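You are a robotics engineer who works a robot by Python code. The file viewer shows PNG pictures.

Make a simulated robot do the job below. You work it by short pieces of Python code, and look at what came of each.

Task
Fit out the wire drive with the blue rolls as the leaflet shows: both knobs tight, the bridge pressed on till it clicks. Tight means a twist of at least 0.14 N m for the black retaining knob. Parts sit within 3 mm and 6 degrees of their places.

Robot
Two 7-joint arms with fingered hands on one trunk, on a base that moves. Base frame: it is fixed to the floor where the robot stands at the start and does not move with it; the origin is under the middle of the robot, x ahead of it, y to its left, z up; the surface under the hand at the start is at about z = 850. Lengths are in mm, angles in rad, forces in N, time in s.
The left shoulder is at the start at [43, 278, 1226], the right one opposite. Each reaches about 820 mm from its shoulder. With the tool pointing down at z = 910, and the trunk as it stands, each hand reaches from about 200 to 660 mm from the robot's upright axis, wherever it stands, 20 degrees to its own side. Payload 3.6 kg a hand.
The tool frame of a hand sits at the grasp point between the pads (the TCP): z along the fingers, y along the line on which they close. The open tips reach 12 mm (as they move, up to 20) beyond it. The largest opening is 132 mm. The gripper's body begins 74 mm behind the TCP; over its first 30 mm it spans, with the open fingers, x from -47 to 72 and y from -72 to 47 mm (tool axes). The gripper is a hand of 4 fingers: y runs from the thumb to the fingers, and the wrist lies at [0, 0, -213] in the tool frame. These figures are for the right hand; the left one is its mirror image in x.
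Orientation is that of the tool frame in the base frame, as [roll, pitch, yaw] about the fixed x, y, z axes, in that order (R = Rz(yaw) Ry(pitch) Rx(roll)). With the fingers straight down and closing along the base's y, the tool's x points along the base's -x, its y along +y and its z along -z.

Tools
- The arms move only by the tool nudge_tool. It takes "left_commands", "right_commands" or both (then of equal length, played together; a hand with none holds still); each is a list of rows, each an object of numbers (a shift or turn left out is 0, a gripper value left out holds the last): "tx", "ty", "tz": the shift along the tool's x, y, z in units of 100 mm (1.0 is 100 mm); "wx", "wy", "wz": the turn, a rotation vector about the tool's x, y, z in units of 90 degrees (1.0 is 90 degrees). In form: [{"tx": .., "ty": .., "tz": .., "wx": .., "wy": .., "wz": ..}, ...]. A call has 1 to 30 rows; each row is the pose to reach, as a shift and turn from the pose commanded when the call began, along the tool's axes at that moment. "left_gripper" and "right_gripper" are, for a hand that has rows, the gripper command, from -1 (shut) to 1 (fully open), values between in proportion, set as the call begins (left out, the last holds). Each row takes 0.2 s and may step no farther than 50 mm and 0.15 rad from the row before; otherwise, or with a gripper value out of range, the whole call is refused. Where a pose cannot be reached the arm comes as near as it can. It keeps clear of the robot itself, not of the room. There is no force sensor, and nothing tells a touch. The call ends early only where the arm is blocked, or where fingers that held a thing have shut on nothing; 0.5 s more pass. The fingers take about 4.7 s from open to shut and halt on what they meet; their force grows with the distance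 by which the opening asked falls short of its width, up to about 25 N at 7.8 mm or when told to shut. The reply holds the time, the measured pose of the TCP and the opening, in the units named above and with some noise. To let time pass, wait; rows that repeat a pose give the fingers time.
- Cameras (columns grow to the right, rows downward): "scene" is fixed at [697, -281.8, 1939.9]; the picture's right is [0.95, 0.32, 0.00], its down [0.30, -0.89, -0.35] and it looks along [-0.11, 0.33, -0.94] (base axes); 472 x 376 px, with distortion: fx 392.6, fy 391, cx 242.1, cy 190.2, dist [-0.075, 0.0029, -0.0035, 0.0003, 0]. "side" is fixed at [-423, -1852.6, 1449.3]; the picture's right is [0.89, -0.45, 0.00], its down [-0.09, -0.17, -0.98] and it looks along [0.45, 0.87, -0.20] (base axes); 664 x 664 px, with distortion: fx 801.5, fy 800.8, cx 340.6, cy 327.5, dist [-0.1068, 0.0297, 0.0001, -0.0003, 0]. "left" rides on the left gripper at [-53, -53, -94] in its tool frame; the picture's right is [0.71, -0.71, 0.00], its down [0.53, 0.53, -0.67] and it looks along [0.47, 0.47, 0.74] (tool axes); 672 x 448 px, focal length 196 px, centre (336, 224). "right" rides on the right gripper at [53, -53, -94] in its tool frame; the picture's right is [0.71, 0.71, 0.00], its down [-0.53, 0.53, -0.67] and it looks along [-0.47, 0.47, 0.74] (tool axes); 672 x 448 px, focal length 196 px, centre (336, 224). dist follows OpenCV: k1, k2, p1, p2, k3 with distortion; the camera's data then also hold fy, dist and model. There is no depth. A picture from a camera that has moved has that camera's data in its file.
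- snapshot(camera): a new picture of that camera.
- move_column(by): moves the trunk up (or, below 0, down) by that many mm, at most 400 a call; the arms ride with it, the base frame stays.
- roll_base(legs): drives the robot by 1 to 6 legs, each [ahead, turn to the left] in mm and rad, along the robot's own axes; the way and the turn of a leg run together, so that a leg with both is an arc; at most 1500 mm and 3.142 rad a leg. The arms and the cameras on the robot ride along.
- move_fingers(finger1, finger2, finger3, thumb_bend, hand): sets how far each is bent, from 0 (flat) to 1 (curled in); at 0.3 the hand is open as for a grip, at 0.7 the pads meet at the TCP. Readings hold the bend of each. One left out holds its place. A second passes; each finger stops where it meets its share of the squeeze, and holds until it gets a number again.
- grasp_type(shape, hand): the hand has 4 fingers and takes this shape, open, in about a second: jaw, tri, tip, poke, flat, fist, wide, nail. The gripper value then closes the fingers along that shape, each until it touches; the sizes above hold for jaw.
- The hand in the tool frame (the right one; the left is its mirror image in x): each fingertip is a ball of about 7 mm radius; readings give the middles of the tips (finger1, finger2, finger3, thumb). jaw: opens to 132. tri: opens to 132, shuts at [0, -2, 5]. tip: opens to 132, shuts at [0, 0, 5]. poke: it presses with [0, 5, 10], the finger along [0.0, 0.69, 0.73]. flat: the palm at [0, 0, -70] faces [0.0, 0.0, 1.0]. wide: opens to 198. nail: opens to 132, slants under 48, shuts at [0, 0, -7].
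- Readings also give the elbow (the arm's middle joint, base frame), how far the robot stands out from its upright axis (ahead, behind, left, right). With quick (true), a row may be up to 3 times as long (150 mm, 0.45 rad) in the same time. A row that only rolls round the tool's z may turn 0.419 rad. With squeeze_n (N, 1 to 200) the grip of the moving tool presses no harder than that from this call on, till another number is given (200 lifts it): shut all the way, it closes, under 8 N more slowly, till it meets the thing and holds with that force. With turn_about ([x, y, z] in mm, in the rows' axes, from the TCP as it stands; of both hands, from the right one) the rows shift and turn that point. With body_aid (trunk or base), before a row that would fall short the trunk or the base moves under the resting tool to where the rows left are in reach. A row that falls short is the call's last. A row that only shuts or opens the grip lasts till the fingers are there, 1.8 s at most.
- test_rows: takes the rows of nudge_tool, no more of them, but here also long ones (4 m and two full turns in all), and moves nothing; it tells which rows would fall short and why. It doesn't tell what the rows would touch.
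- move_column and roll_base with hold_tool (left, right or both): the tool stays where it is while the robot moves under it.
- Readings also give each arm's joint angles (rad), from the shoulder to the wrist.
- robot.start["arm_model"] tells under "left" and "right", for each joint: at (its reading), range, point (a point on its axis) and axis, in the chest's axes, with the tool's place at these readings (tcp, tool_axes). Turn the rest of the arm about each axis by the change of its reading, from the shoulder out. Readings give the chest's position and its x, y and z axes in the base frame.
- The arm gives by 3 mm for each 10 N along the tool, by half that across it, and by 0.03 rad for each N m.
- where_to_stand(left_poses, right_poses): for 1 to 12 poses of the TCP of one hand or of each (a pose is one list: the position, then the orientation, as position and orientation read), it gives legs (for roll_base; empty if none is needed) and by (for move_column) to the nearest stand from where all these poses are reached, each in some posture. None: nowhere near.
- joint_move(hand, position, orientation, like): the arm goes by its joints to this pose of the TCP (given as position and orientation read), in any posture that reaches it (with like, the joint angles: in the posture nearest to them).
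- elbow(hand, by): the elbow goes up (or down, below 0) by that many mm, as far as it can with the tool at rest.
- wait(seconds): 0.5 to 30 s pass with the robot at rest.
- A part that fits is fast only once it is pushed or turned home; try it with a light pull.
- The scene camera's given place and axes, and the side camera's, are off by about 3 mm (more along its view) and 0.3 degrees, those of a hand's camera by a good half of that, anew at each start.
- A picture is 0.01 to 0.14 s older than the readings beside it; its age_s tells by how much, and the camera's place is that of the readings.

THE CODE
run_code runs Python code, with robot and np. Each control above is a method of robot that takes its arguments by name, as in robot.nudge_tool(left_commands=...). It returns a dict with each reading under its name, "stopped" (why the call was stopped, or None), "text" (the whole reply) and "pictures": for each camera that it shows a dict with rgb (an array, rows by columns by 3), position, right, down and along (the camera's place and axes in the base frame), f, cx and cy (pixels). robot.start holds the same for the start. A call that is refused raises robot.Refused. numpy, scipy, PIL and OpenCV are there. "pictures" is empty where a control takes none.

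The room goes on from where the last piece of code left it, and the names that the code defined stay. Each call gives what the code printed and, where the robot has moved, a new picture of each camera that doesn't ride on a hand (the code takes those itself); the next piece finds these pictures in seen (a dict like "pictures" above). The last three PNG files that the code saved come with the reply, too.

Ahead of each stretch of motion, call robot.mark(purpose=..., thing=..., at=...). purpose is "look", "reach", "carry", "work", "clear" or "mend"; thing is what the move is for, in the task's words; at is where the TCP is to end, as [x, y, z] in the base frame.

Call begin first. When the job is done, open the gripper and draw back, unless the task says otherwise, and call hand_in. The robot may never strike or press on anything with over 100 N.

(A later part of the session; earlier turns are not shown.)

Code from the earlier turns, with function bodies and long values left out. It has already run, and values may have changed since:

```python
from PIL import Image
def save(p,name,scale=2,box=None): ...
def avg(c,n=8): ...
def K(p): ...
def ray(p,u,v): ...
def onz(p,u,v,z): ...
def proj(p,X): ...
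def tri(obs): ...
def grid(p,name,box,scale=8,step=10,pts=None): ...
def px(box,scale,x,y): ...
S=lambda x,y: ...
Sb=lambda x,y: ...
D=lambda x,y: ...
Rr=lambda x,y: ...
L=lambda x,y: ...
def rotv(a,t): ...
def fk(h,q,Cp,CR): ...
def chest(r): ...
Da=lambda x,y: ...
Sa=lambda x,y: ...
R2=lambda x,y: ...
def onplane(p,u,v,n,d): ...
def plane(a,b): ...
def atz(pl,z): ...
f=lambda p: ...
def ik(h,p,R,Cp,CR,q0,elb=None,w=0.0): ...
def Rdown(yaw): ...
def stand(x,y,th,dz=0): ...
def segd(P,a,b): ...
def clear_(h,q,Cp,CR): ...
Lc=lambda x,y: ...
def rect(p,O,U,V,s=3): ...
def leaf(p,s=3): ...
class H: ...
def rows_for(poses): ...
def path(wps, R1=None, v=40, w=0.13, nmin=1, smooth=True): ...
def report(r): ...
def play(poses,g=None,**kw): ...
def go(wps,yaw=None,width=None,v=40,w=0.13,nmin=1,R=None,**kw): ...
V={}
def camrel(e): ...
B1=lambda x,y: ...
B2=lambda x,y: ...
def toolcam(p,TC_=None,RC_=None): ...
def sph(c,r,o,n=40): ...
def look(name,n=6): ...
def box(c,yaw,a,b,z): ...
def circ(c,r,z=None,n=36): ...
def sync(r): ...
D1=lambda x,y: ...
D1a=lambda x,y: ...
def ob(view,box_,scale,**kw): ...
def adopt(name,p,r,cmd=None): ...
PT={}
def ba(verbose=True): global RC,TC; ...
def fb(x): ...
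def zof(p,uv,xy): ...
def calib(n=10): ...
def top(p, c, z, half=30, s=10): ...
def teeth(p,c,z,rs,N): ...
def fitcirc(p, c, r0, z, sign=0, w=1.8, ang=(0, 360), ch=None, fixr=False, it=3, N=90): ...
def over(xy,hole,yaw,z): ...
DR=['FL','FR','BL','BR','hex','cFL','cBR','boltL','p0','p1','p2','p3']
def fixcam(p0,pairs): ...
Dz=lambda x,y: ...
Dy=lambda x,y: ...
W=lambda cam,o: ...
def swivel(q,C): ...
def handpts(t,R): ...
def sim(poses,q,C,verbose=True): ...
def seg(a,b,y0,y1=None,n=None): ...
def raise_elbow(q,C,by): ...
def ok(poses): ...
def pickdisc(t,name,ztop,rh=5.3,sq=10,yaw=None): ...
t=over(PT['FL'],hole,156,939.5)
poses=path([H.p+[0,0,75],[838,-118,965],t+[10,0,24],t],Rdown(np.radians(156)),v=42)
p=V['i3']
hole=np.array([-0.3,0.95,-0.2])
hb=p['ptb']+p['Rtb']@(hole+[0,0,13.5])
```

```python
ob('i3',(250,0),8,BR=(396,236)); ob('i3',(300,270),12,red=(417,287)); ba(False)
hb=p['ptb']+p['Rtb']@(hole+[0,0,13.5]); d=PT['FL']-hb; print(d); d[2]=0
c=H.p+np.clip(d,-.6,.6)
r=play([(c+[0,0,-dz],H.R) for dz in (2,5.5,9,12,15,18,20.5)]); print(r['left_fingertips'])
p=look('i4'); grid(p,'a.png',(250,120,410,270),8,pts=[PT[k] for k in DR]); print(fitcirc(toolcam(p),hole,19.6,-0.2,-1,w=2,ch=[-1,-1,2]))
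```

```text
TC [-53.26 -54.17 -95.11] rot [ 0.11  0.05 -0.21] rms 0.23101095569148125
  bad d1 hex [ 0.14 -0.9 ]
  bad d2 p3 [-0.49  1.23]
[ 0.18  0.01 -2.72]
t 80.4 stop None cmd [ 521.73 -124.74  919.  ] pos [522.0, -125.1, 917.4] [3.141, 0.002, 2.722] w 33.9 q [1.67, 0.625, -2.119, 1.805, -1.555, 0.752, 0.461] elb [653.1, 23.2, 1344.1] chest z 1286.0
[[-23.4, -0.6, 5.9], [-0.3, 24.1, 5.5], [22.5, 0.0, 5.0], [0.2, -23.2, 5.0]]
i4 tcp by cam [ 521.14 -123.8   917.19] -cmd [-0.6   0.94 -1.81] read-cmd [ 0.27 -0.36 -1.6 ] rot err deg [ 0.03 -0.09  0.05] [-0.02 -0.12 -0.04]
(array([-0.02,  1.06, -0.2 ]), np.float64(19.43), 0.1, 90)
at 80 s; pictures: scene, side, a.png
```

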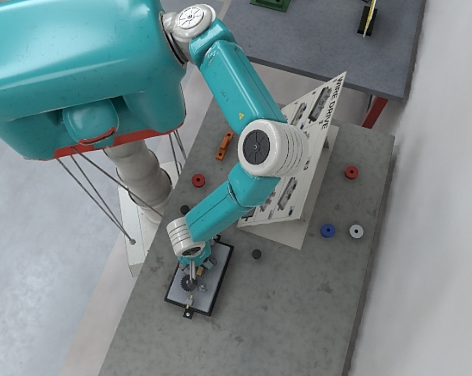

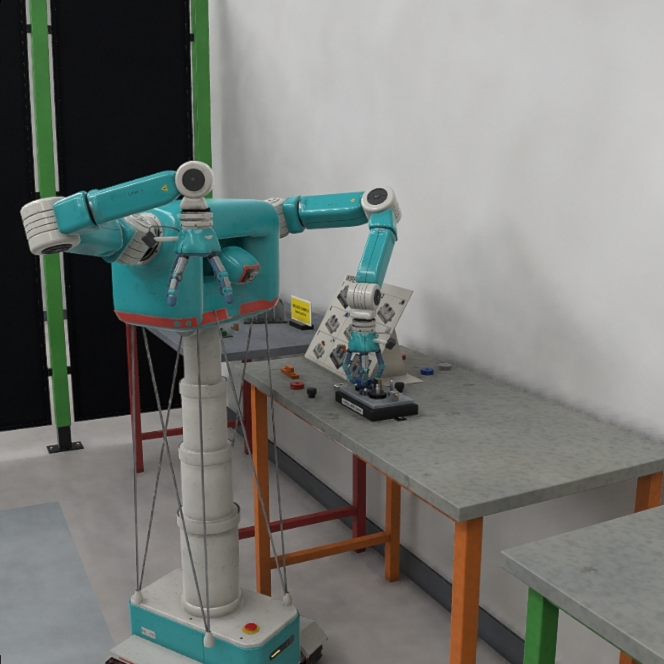

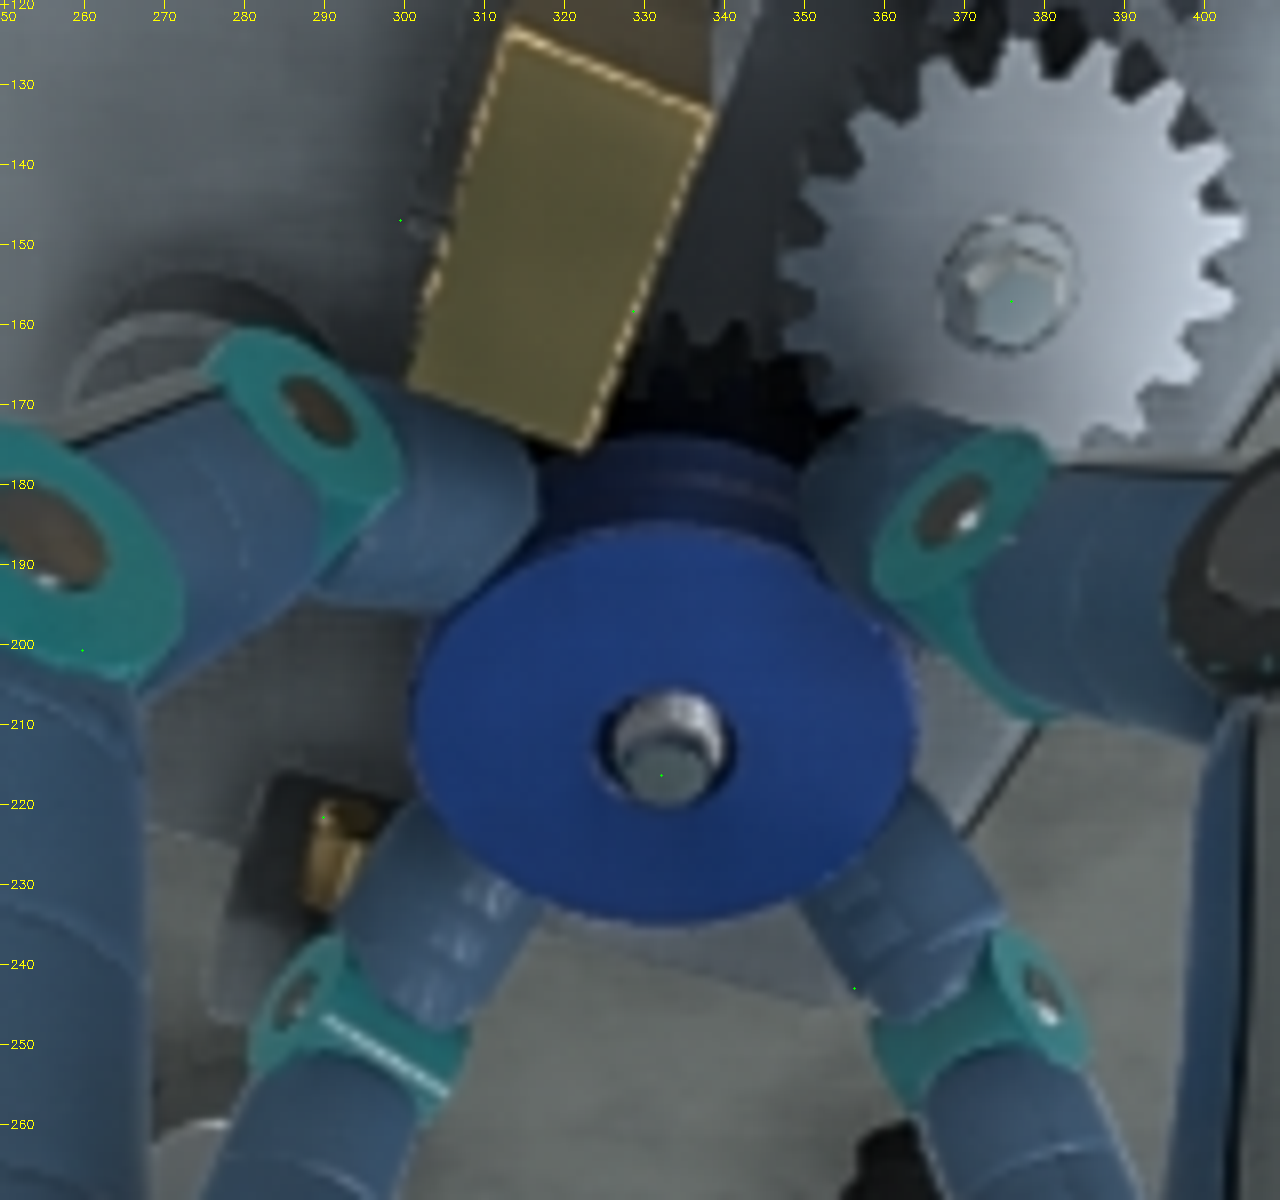

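```python
ob('i4',(250,120),8,FL=(665,771),hex=(1015,306))
robot.mark(purpose='clear',thing='blue roll',at=[522,-125,965])
r=play([(H.p,H.R)],g=44/66-1); print(r['left_fingertips'])
p=look('i5'); grid(p,'a.png',(250,120,410,270),8,pts=np.vstack([circ(PT['FL'],19.6,911.5),[PT[k] for k in DR]]))
for z in (4,6,8): print(fitcirc(toolcam(p),hole,19.6,z,-1,w=3,ch=[-1,-1,2]))
poses=path([H.p+[0,0,50],[845,-115,965],[845,55,930],[840.5,69,895]],Rdown(np.radians(150)),v=42)
q=sim(poses,H.r['left_joint angles'],chest(H.r),False); q=sim(seg([840.5,69,895],[840.5,69,864],150),q,chest(H.r),False)
t,R,pts,ax=fk('left',q,*chest(H.r)); print(pts,ax[5])
```

```text
t 81.4 stop None cmd [ 521.73 -124.74  919.  ] pos [522.0, -124.7, 917.9] [3.141, 0.002, 2.722] w 43.2 q [1.67, 0.625, -2.117, 1.806, -1.555, 0.752, 0.461] elb [653.9, 24.9, 1342.3] chest z 1286.0
[[-27.7, -0.5, 5.6], [-0.8, 28.6, 4.6], [28.5, -0.3, 5.3], [-0.1, -28.5, 5.0]]
i5 tcp by cam [ 521.15 -123.37  917.71] -cmd [-0.58  1.37 -1.29] read-cmd [ 0.27  0.04 -1.1 ] rot err deg [ 0.05 -0.11  0.05] [-0.02 -0.12 -0.04]
(array([-1.55, -0.92,  4.  ]), np.float64(19.09), 0.13, 90)
(array([-0.53,  0.16,  6.  ]), np.float64(19.46), 0.14, 90)
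(array([0.52, 1.24, 8.  ]), np.float64(19.86), 0.14, 90)
  min arm 41 hand 40 err 0.0 end [ 1.3   1.35 -2.06  1.48 -1.28  0.72 -0.85] [ 750.  246. 1318.] 46 arm 41
  min arm 30 hand 46 err 0.0 end [ 1.22  1.28 -2.06  1.41 -1.26  0.67 -0.88] [ 750.  234. 1297.] 49 arm 30
[[ 372.93  232.12 1287.43]
 [ 437.41  249.75 1300.02]
 [ 530.78  250.22 1306.1 ]
 [ 750.28  234.16 1296.88]
 [ 798.56  183.38 1230.31]
 [ 840.47   69.01 1076.92]
 [ 840.53   68.98 1021.92]] [ 0.94  0.34 -0.  ]
at 81 s; pictures: scene, side, a.png
```

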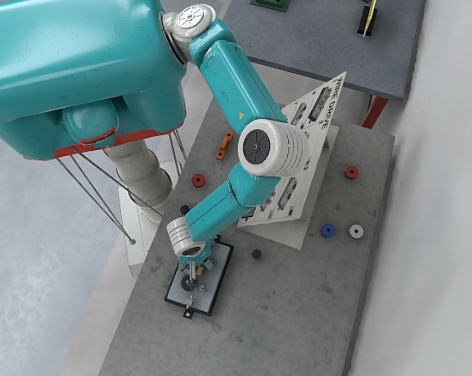

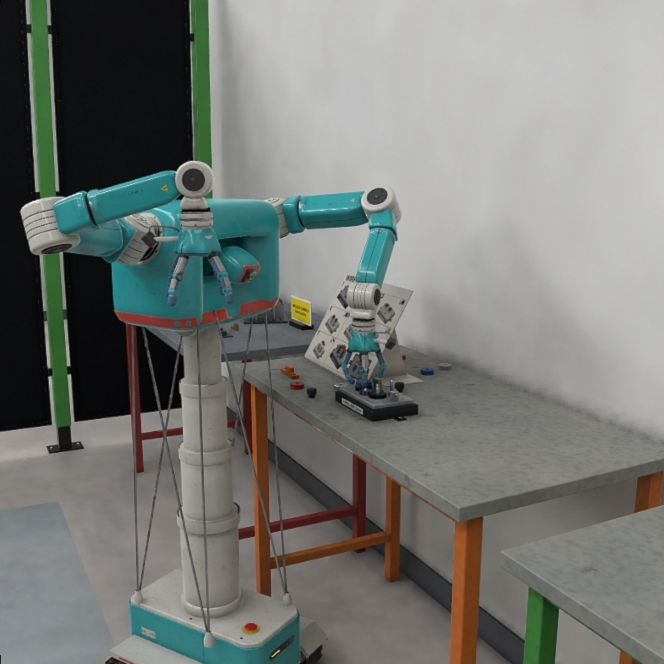

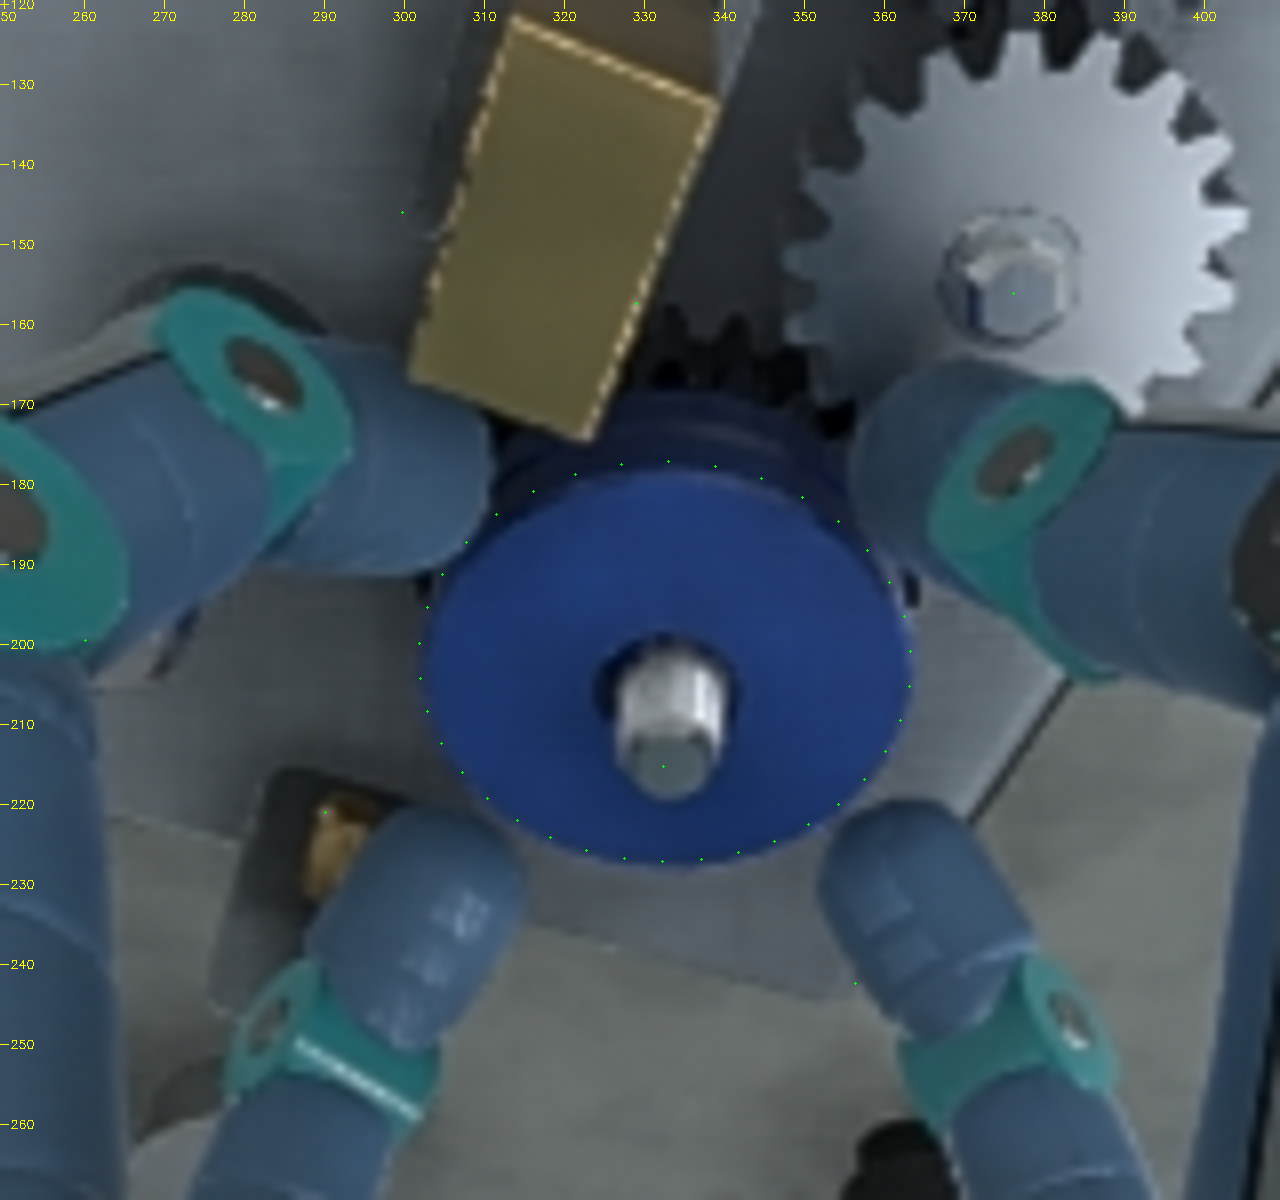

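```python
robot.mark(purpose='reach',thing='blue roll',at=[840.5,69,863.5])
poses=path([H.p+[0,0,50],[845,-115,965],[845,55,935],[840.5,68,900]],Rdown(np.radians(140)),v=42)
if ok(poses):
    r=play(poses,g=49/66-1)
    p=look('j1'); save(p,'a.png',2); Image.fromarray(top(p,[840.5,68],862.5,35,12)).save('b.png'); print(fitcirc(p,[840.5,68],5.3,862.5,1,w=3),fitcirc(p,[840.5,68],19.6,862.5,-1,w=3,ch=[-1,-1,2]))
    s=avg('scene',4); grid(s,'c.png',(260,130,400,270),7)
```

```text
t 85.6 stop None cmd [840.5  68.  900. ] pos [841.2, 67.4, 899.7] [3.141, 0.002, 2.445] w 48.8 q [1.309, 1.368, -2.054, 1.501, -1.292, 0.742, -1.018] elb [752.3, 248.0, 1320.4] chest z 1285.2
j1 tcp by cam [841.48  67.85 899.33] -cmd [ 0.98 -0.15 -0.67] read-cmd [ 0.7 -0.6 -0.3] rot err deg [ 0.05 -0.28 -0.04] [-0.05 -0.11  0.09]
(array([840.01,  67.85, 862.5 ]), np.float64(5.29), 0.11, 90) (array([840.22,  67.79, 862.5 ]), np.float64(19.85), 0.16, 90)
at 86 s; pictures: scene, side, a.png, b.png, c.png
```

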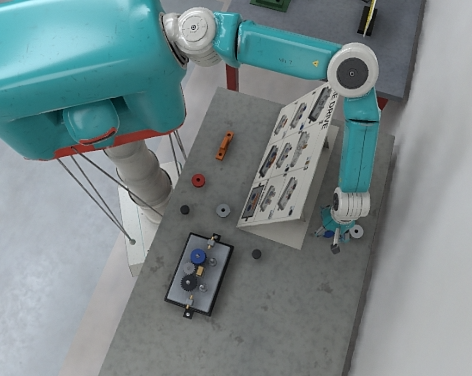

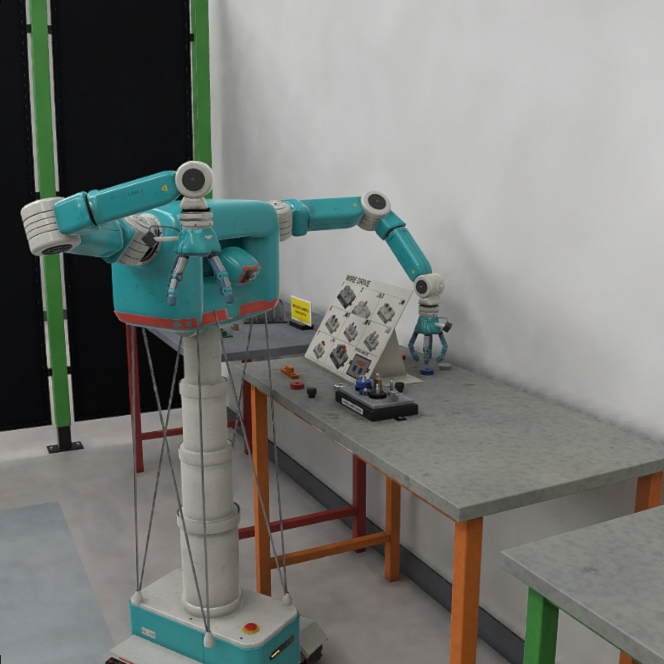

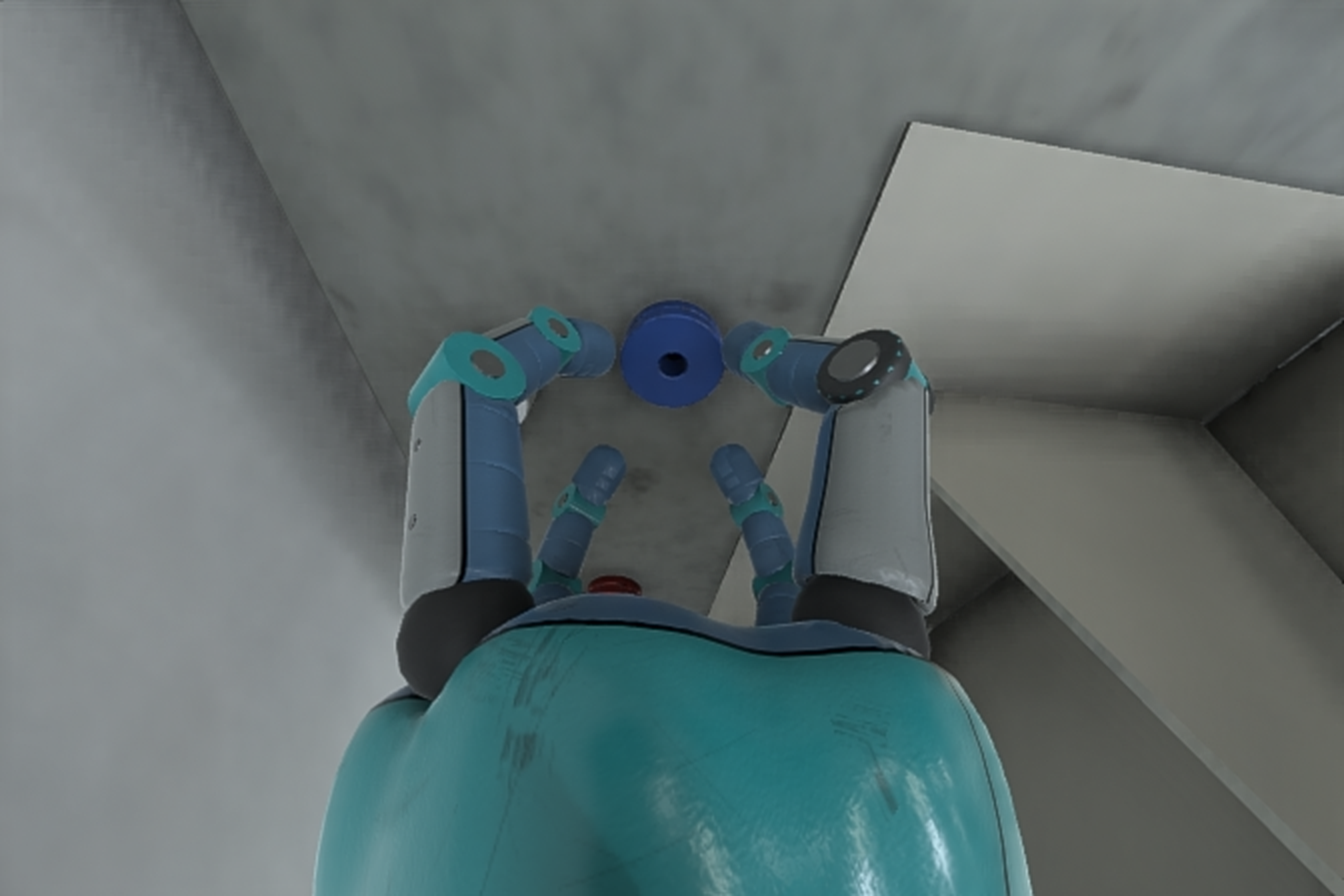

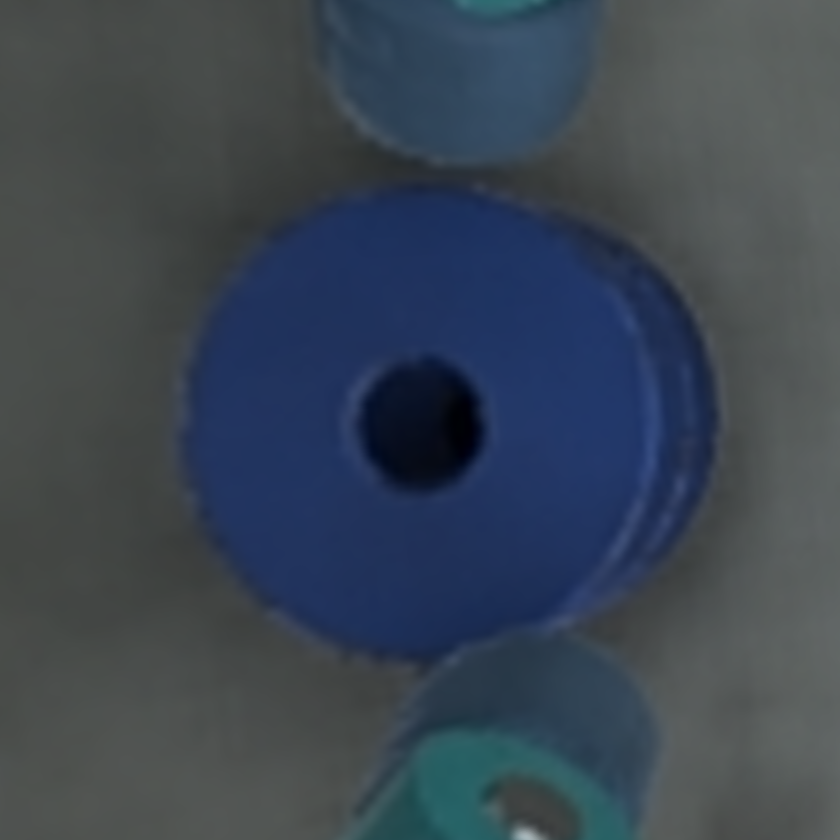

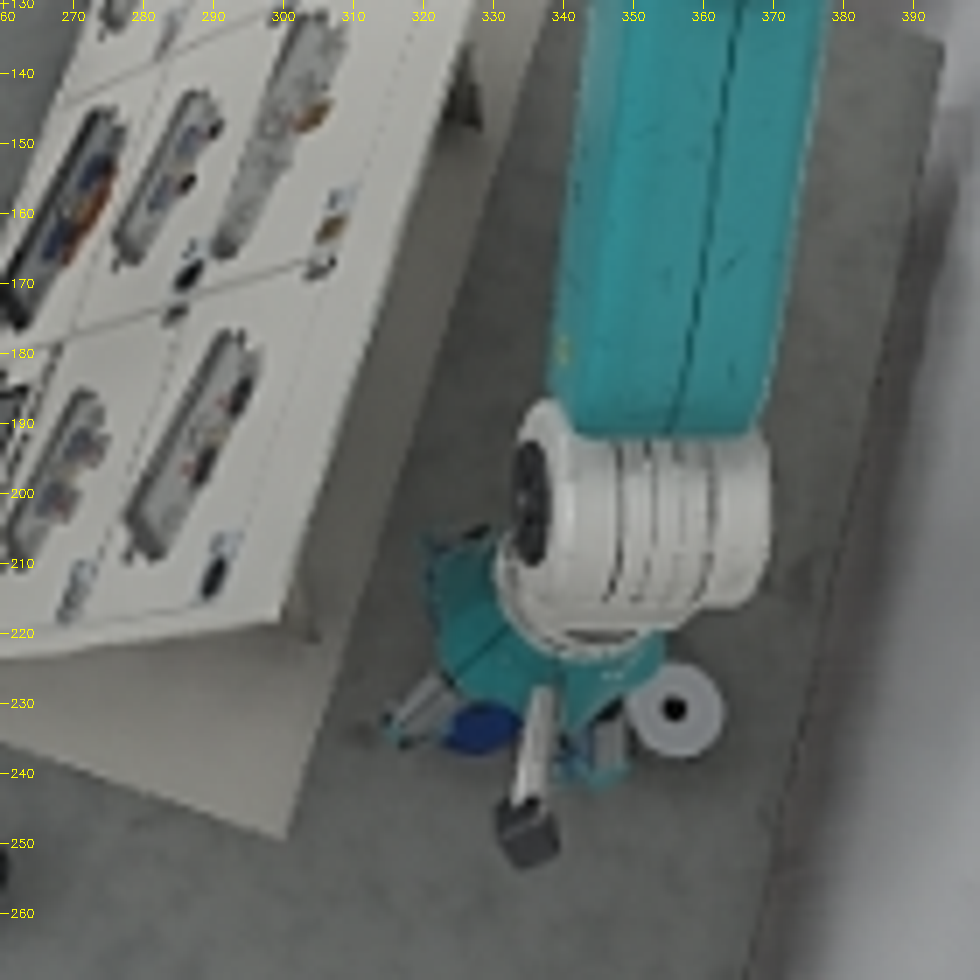

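```python
hole=pickdisc([839.4,67.7,863.5],'j2',863)
p=V['j2b']; print(fitcirc(toolcam(p),hole,19.6,0,-1,w=2,ch=[-1,-1,2]),fitcirc(toolcam(V['i2b']),hole,19.6,0,-1,w=2,ch=[-1,-1,2]))
```

```text
t 86.9 stop None cmd [839.4  67.7 863.5] pos [840.0, 67.1, 863.5] [3.137, 0.002, 2.445] w 48.8 q [1.239, 1.286, -2.072, 1.424, -1.264, 0.665, -1.033] elb [751.3, 232.3, 1297.0] chest z 1285.4
j2a tcp by cam [838.18  66.85 862.87] -cmd [-1.22 -0.85 -0.63] read-cmd [ 0.6 -0.6  0. ] rot err deg [-0.01 -0.2   0.09] [ 0.13 -0.26  0.09]
open (array([-0.17,  0.63,  0.5 ]), np.float64(5.25), 0.12, 90) arm clear 28.768528526786028
t 88.1 stop None cmd [839.4  67.7 863.5] pos [840.2, 67.4, 863.0] [3.138, 0.001, 2.444] w 34.2 q [1.237, 1.286, -2.072, 1.422, -1.264, 0.665, -1.035] elb [751.3, 232.3, 1297.0] chest z 1285.4
[[-24.1, 0.2, 4.5], [-0.3, 24.7, 5.1], [22.8, -0.2, 4.2], [-0.5, -23.3, 5.3]]
j2b tcp by cam [839.68  66.24 862.21] -cmd [ 0.28 -1.46 -1.29] read-cmd [ 0.8 -0.3 -0.5] rot err deg [ 0.1  -0.22 -0.04] [ 0.12 -0.18  0.03]
shut (array([0.29, 1.13, 0.5 ]), np.float64(5.24), 0.12, 90)
(array([-0.07,  0.82,  0.  ]), np.float64(19.7), 0.19, 90) (array([-0.32,  0.96,  0.  ]), np.float64(19.75), 0.2, 90)
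at 88 s; pictures: scene, side, a.png
```

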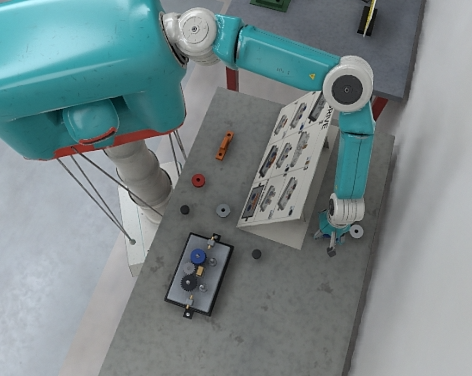

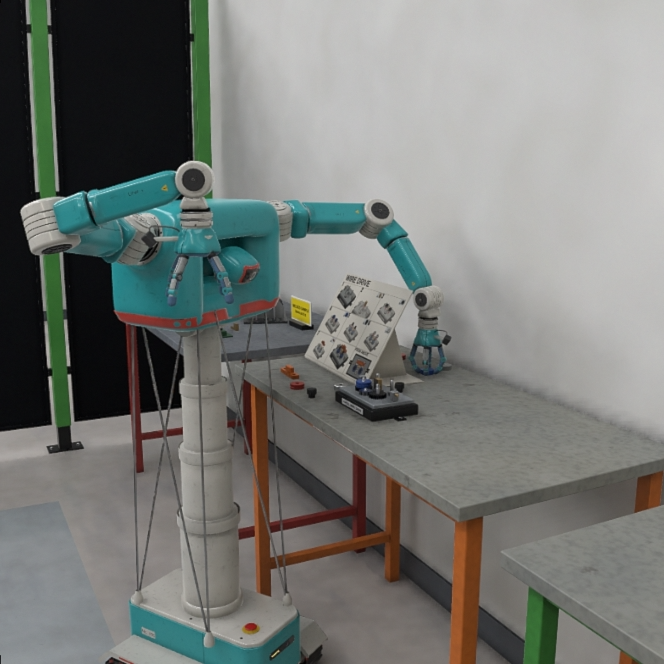

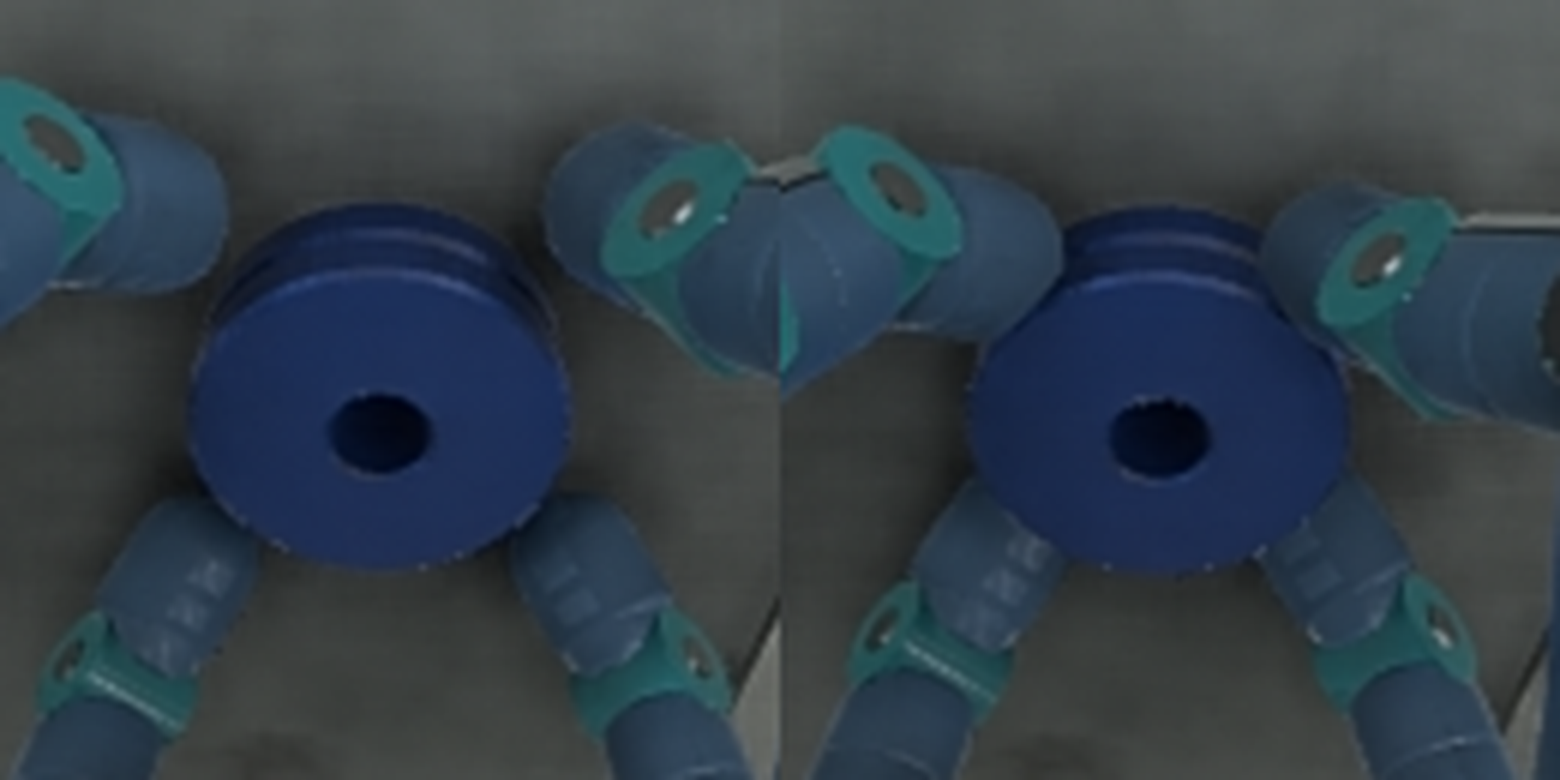

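```python
hole=np.array([-0.1,0.75,-0.1])
t=over(PT['FR'],hole,114,939.5)
robot.mark(purpose='carry',thing='blue roll',at=[float(t[0]),float(t[1]),917])
poses=path([H.p+[2,0,70],[835,-118,962],t+[10,2,24],t],Rdown(np.radians(114)),v=42)
print(len(poses)); sim(poses,H.r['left_joint angles'],chest(H.r),False)
if ok(poses):
    r=play(poses); print(r['left_fingertips'])
    p=look('j3'); grid(p,'a.png',(230,50,420,290),7,pts=[PT[k] for k in DR]); print(fitcirc(toolcam(p),hole,5.3,-0.1,1,w=2),fitcirc(toolcam(p),hole,20,-0.1,-1,w=2,ch=[-1,-1,2]))
```

```text
16
  min arm 39 hand 40 err 0.0 end [ 1.63  0.54 -1.98  1.52 -1.37  0.9  -0.51] [ 635.    5. 1327.] 36 arm 174
t 92.5 stop None cmd [ 521.23 -195.96  939.5 ] pos [522.4, -193.7, 939.7] [3.14, 0.001, 1.991] w 34.0 q [1.635, 0.545, -1.974, 1.532, -1.381, 0.902, -0.501] elb [639.0, 9.2, 1327.9] chest z 1284.7
[[-24.1, 0.2, 4.5], [-0.3, 24.7, 5.1], [22.8, -0.2, 4.2], [-0.5, -23.3, 5.3]]
j3 tcp by cam [ 520.46 -194.2   938.2 ] -cmd [-0.76  1.76 -1.3 ] read-cmd [1.17 2.26 0.2 ] rot err deg [-0.12 -0.08  0.03] [-0.02 -0.11  0.08]
(array([-0.19,  0.56, -0.1 ]), np.float64(5.26), 0.1, 90) (array([-0.01,  0.74, -0.1 ]), np.float64(19.64), 0.2, 86)
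at 93 s; pictures: scene, side, a.png
```

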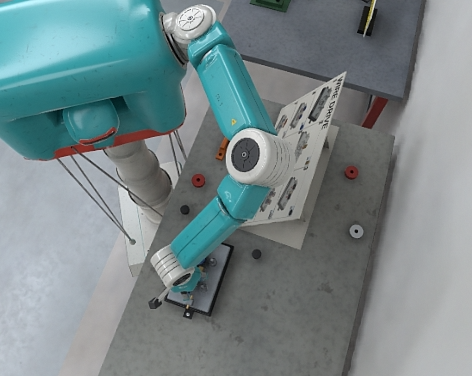

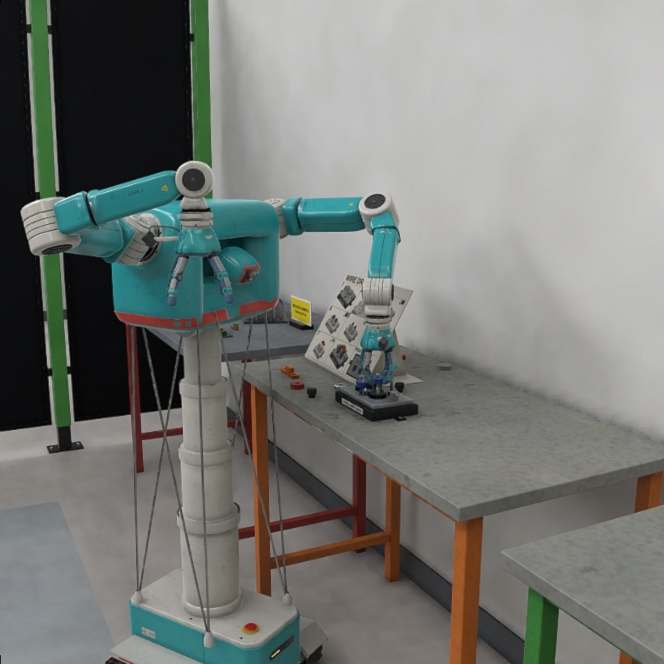

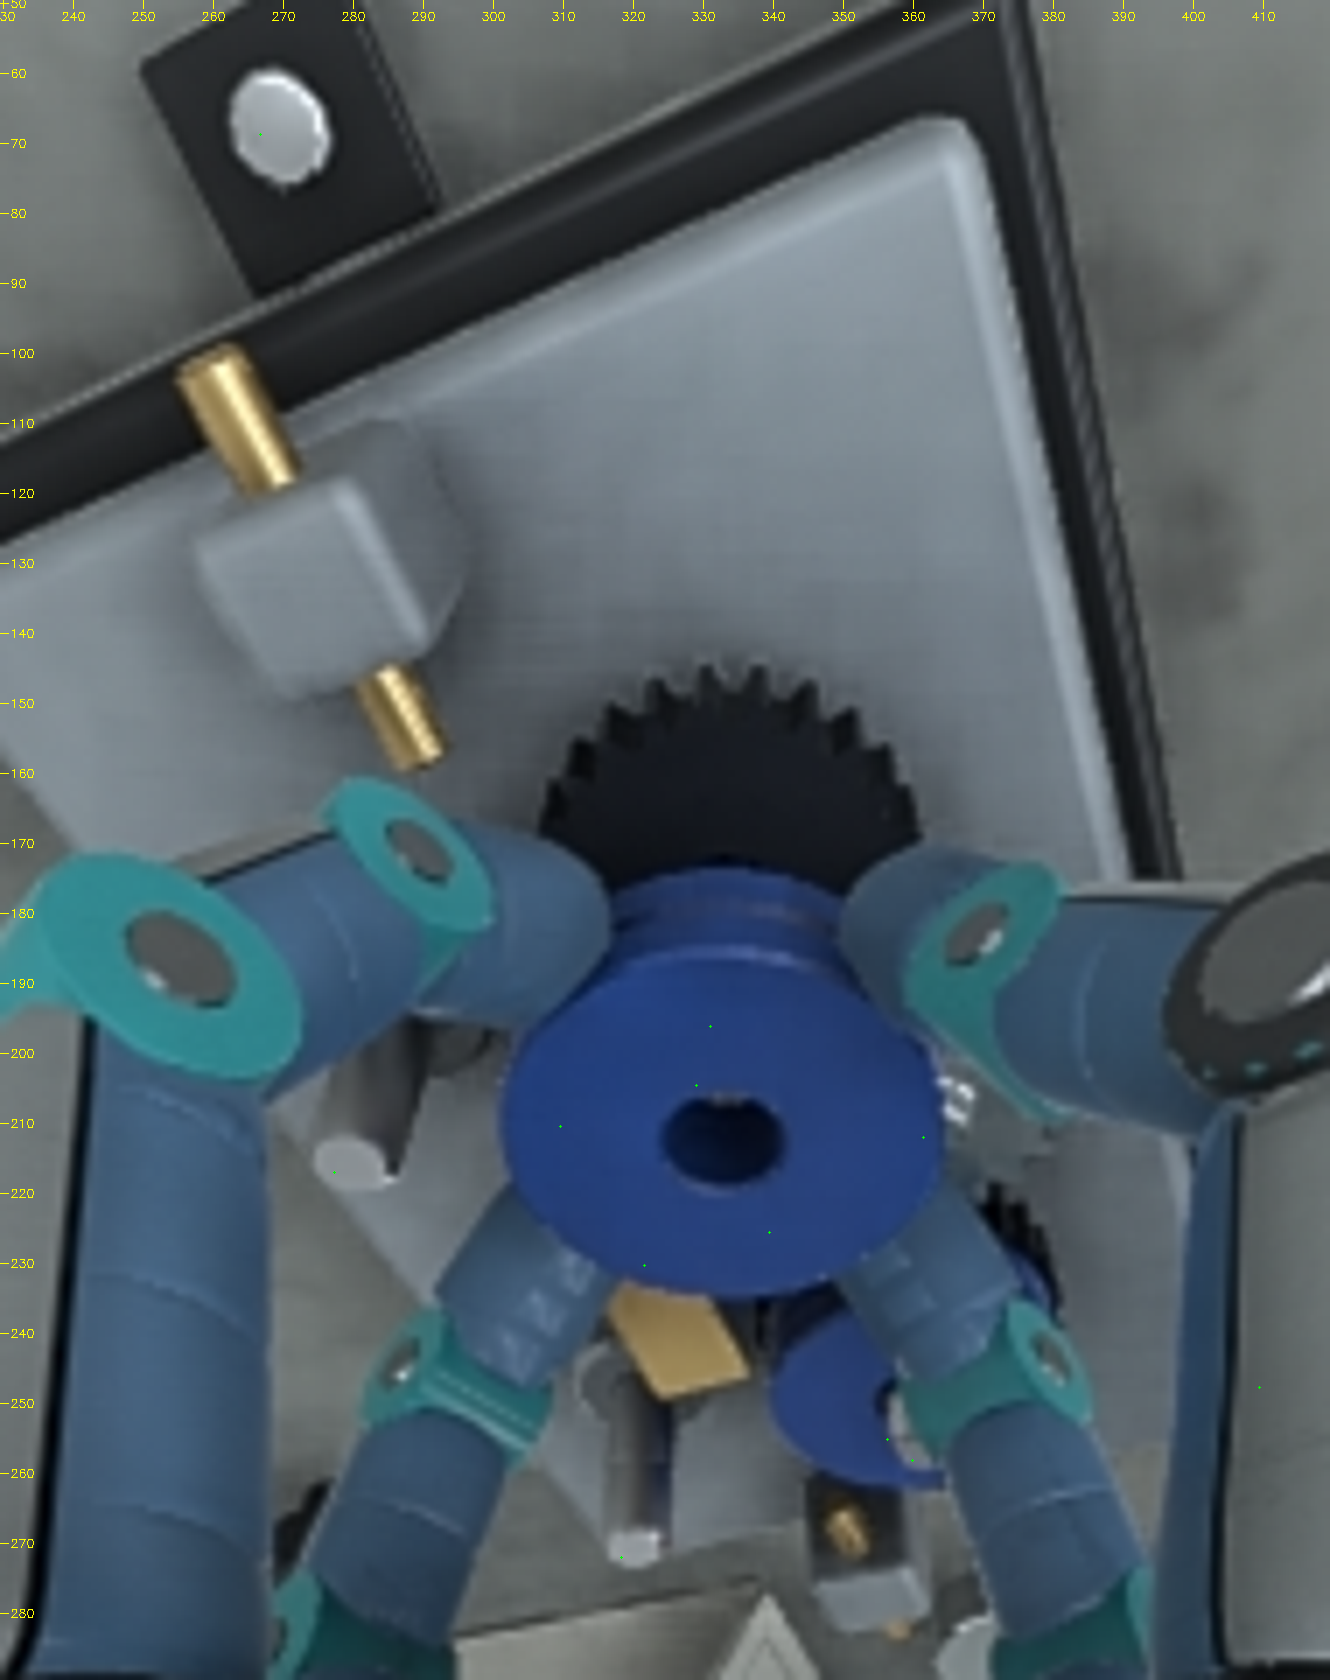

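```python
ob('j3',(230,50),7,BR=(351,1163),BL=(634,1549),boltR=(278,128))
ba(False); p=V['j3']
hole=np.array([-0.1,0.7,-0.1]); hb=p['ptb']+p['Rtb']@(hole+[0,0,13.8]); print(p['ptb'],H.p,'hole bottom',hb,'stud',PT['FR'],PT['FR']-hb)
for v in V:
    if 'ptb' in V[v] and 'cmd' in V[v]: print(v,V[v]['ptb']-V[v]['cmd'])
```

```text
TC [-53.28 -54.19 -95.17] rot [ 0.12  0.05 -0.2 ] rms 0.22858701873697732
  bad d1 hex [ 0.12 -1.01]
  bad d2 p3 [-0.48  1.23]
[ 522.08 -194.38  939.04] [ 521.23 -195.96  939.5 ] hole bottom [ 522.78 -194.2   925.34] stud [ 521.87 -195.76  922.03] [-0.91 -1.57 -3.31]
b3 [-1.2  -0.64  3.21]
d1 [0.6  0.28 0.  ]
d2 [-0.63 -0.4  -0.43]
d3 [-0.44 -0.57 -0.09]
d4 [-0.89 -1.   -1.06]
d5 [0.03 0.02 0.21]
d6 [ 0.1  -0.23 -0.86]
d7 [-0.1   0.18 -1.13]
g1 [-1.62 -0.85 -0.5 ]
e1 [ 0.1   0.61 -0.67]
e2 [-0.53 -0.4  -0.29]
e3 [-0.87 -0.25 -0.63]
e5 [-1.38  0.14  0.01]
h4 [-0.18 -0.49 -0.06]
h5 [-0.38 -0.41 -0.59]
h7 [-0.94  0.74  0.38]
i3 [-0.37 -0.04 -1.41]
i4 [-0.15  0.59 -1.12]
j3 [ 0.85  1.58 -0.46]
at 93 s; pictures: none, as the robot has not moved
```

```python
c=H.p+[-0.35,-0.7,0]
r=play([(c+[0,0,-dz],H.R) for dz in (1.2,3.5,6,8.5)]); print(r['left_fingertips'])
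p=look('j4'); grid(p,'a.png',(230,50,420,290),7,pts=[PT[k] for k in DR]); print(fitcirc(toolcam(p),hole,19.6,-0.1,-1,w=2,ch=[-1,-1,2]))
```

```text
t 93.7 stop None cmd [ 520.88 -196.66  931.  ] pos [521.8, -195.9, 931.1] [3.14, 0.001, 1.991] w 34.0 q [1.62, 0.529, -1.977, 1.511, -1.388, 0.895, -0.503] elb [637.8, 4.0, 1324.9] chest z 1284.7
[[-24.1, 0.2, 4.5], [-0.3, 24.7, 5.1], [22.8, -0.2, 4.2], [-0.5, -23.3, 5.3]]
j4 tcp by cam [ 519.99 -196.33  931.12] -cmd [-0.89  0.33  0.12] read-cmd [0.92 0.76 0.1 ] rot err deg [-0.06 -0.18 -0.03] [-0.02 -0.11  0.08]
(array([ 0.06,  0.85, -0.1 ]), np.float64(19.62), 0.27, 88)
at 94 s; pictures: scene, side, a.png
```

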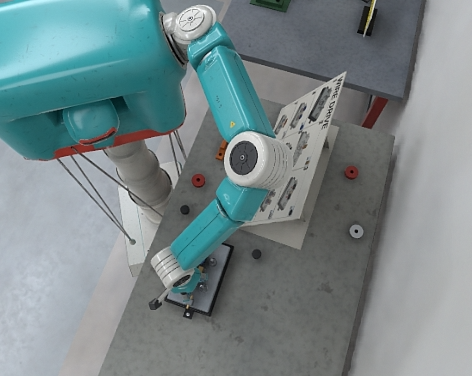

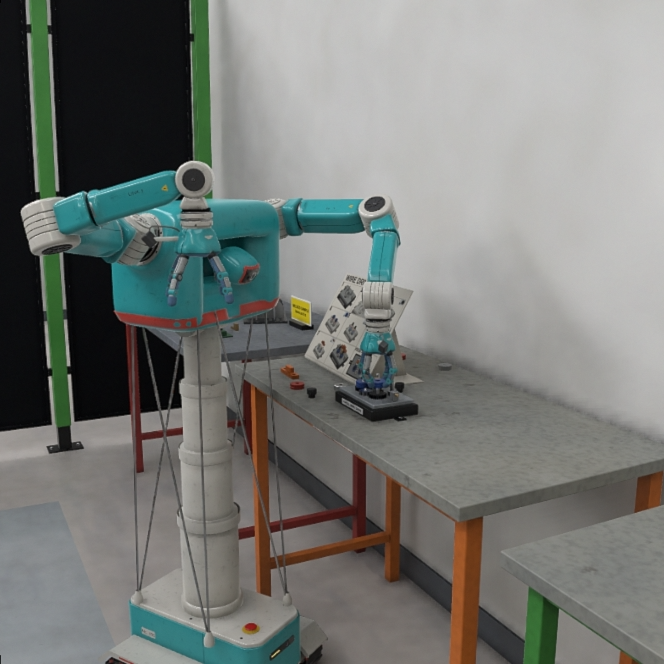

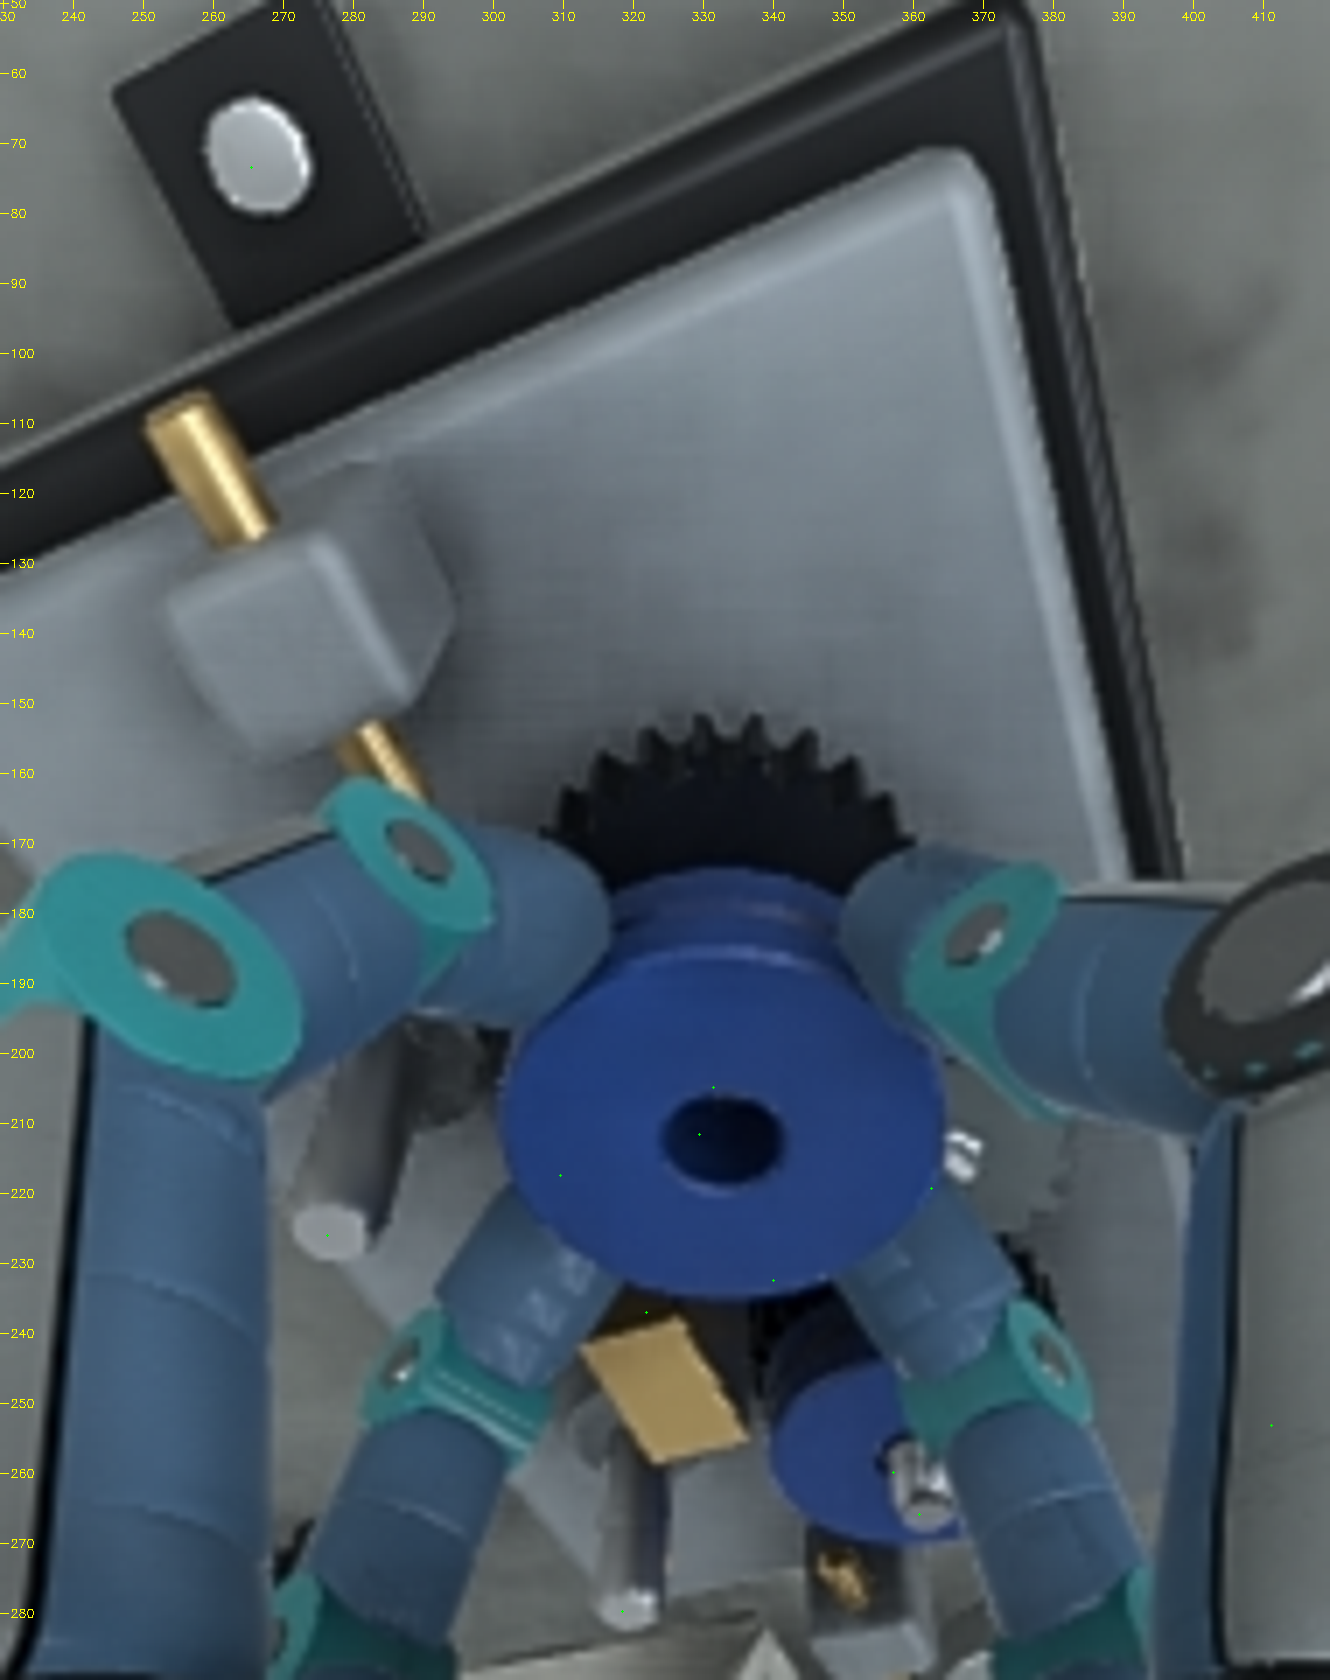

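```python
ob('j4',(230,50),7,BR=(329,1232),BL=(629,1611),boltR=(258,158),FL=(927,1512))
ba(False); p=V['j4']; hb=p['ptb']+p['Rtb']@(hole+[0,0,13.8]); d=PT['FR']-hb; print(d); d[2]=0
c=H.p+np.clip(d,-.5,.5)*0.7
r=play([(c+[0,0,-dz],H.R) for dz in (2.5,5.5,8.5,11,13)]); print(r['left_fingertips'])
p=look('j5'); f=fitcirc(toolcam(p),hole,19.6,-0.1,-1,w=2,ch=[-1,-1,2]); print(f)
if r['stopped'] is None and np.linalg.norm(f[0][:2]-hole[:2])<1 and r['left_position'][2]<920:
    robot.mark(purpose='clear',thing='blue roll',at=[521,-196,965])
    r=play([(H.p,H.R)],g=44/66-1); print(r['left_fingertips']); p=look('j6')
    print(fitcirc(toolcam(p),hole,19.6,6.5,-1,w=3,ch=[-1,-1,2]))
grid(p,'a.png',(250,140,410,300),8,pts=np.vstack([circ(PT['FR'],19.6,911.5),[PT[k] for k in DR]]))
s=avg('side',6); grid(s,'b.png',(335,360,425,430),12)
```

```text
TC [-53.27 -54.2  -95.18] rot [ 0.12  0.04 -0.2 ] rms 0.22770179522564649
  bad d1 hex [ 0.13 -1.  ]
  bad d2 p3 [-0.49  1.24]
[ 0.15 -0.03  4.99]
t 95.2 stop None cmd [ 520.98 -196.68  918.  ] pos [521.7, -197.0, 917.9] [3.14, 0.001, 1.991] w 33.8 q [1.593, 0.51, -1.983, 1.484, -1.4, 0.883, -0.508] elb [635.3, 0.9, 1313.2] chest z 1284.7
[[-24.1, 0.2, 4.5], [-0.3, 24.7, 5.1], [22.8, -0.2, 4.2], [-0.5, -23.3, 5.3]]
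j5 tcp by cam [ 520.45 -197.3   917.21] -cmd [-0.52 -0.62 -0.79] read-cmd [ 0.72 -0.32 -0.1 ] rot err deg [-0.21 -0.12 -0.07] [-0.02 -0.11  0.08]
(array([ 0.02,  0.71, -0.1 ]), np.float64(19.75), 0.18, 90)
t 96.5 stop None cmd [ 520.98 -196.68  918.  ] pos [521.7, -196.8, 917.6] [3.14, 0.001, 1.991] w 41.2 q [1.593, 0.51, -1.983, 1.484, -1.401, 0.883, -0.506] elb [635.3, 0.9, 1313.2] chest z 1284.7
[[-28.8, -0.1, 6.8], [-1.1, 27.2, 5.2], [28.1, -0.4, 6.3], [-0.3, -28.1, 6.2]]
j6 tcp by cam [ 520.4  -197.16  916.97] -cmd [-0.58 -0.48 -1.03] read-cmd [ 0.72 -0.12 -0.4 ] rot err deg [-0.24 -0.14 -0.09] [-0.02 -0.11  0.08]
(array([1.2, 1.7, 6.5]), np.float64(20.16), 0.16, 90)
at 97 s; pictures: scene, side, a.png, b.png
```

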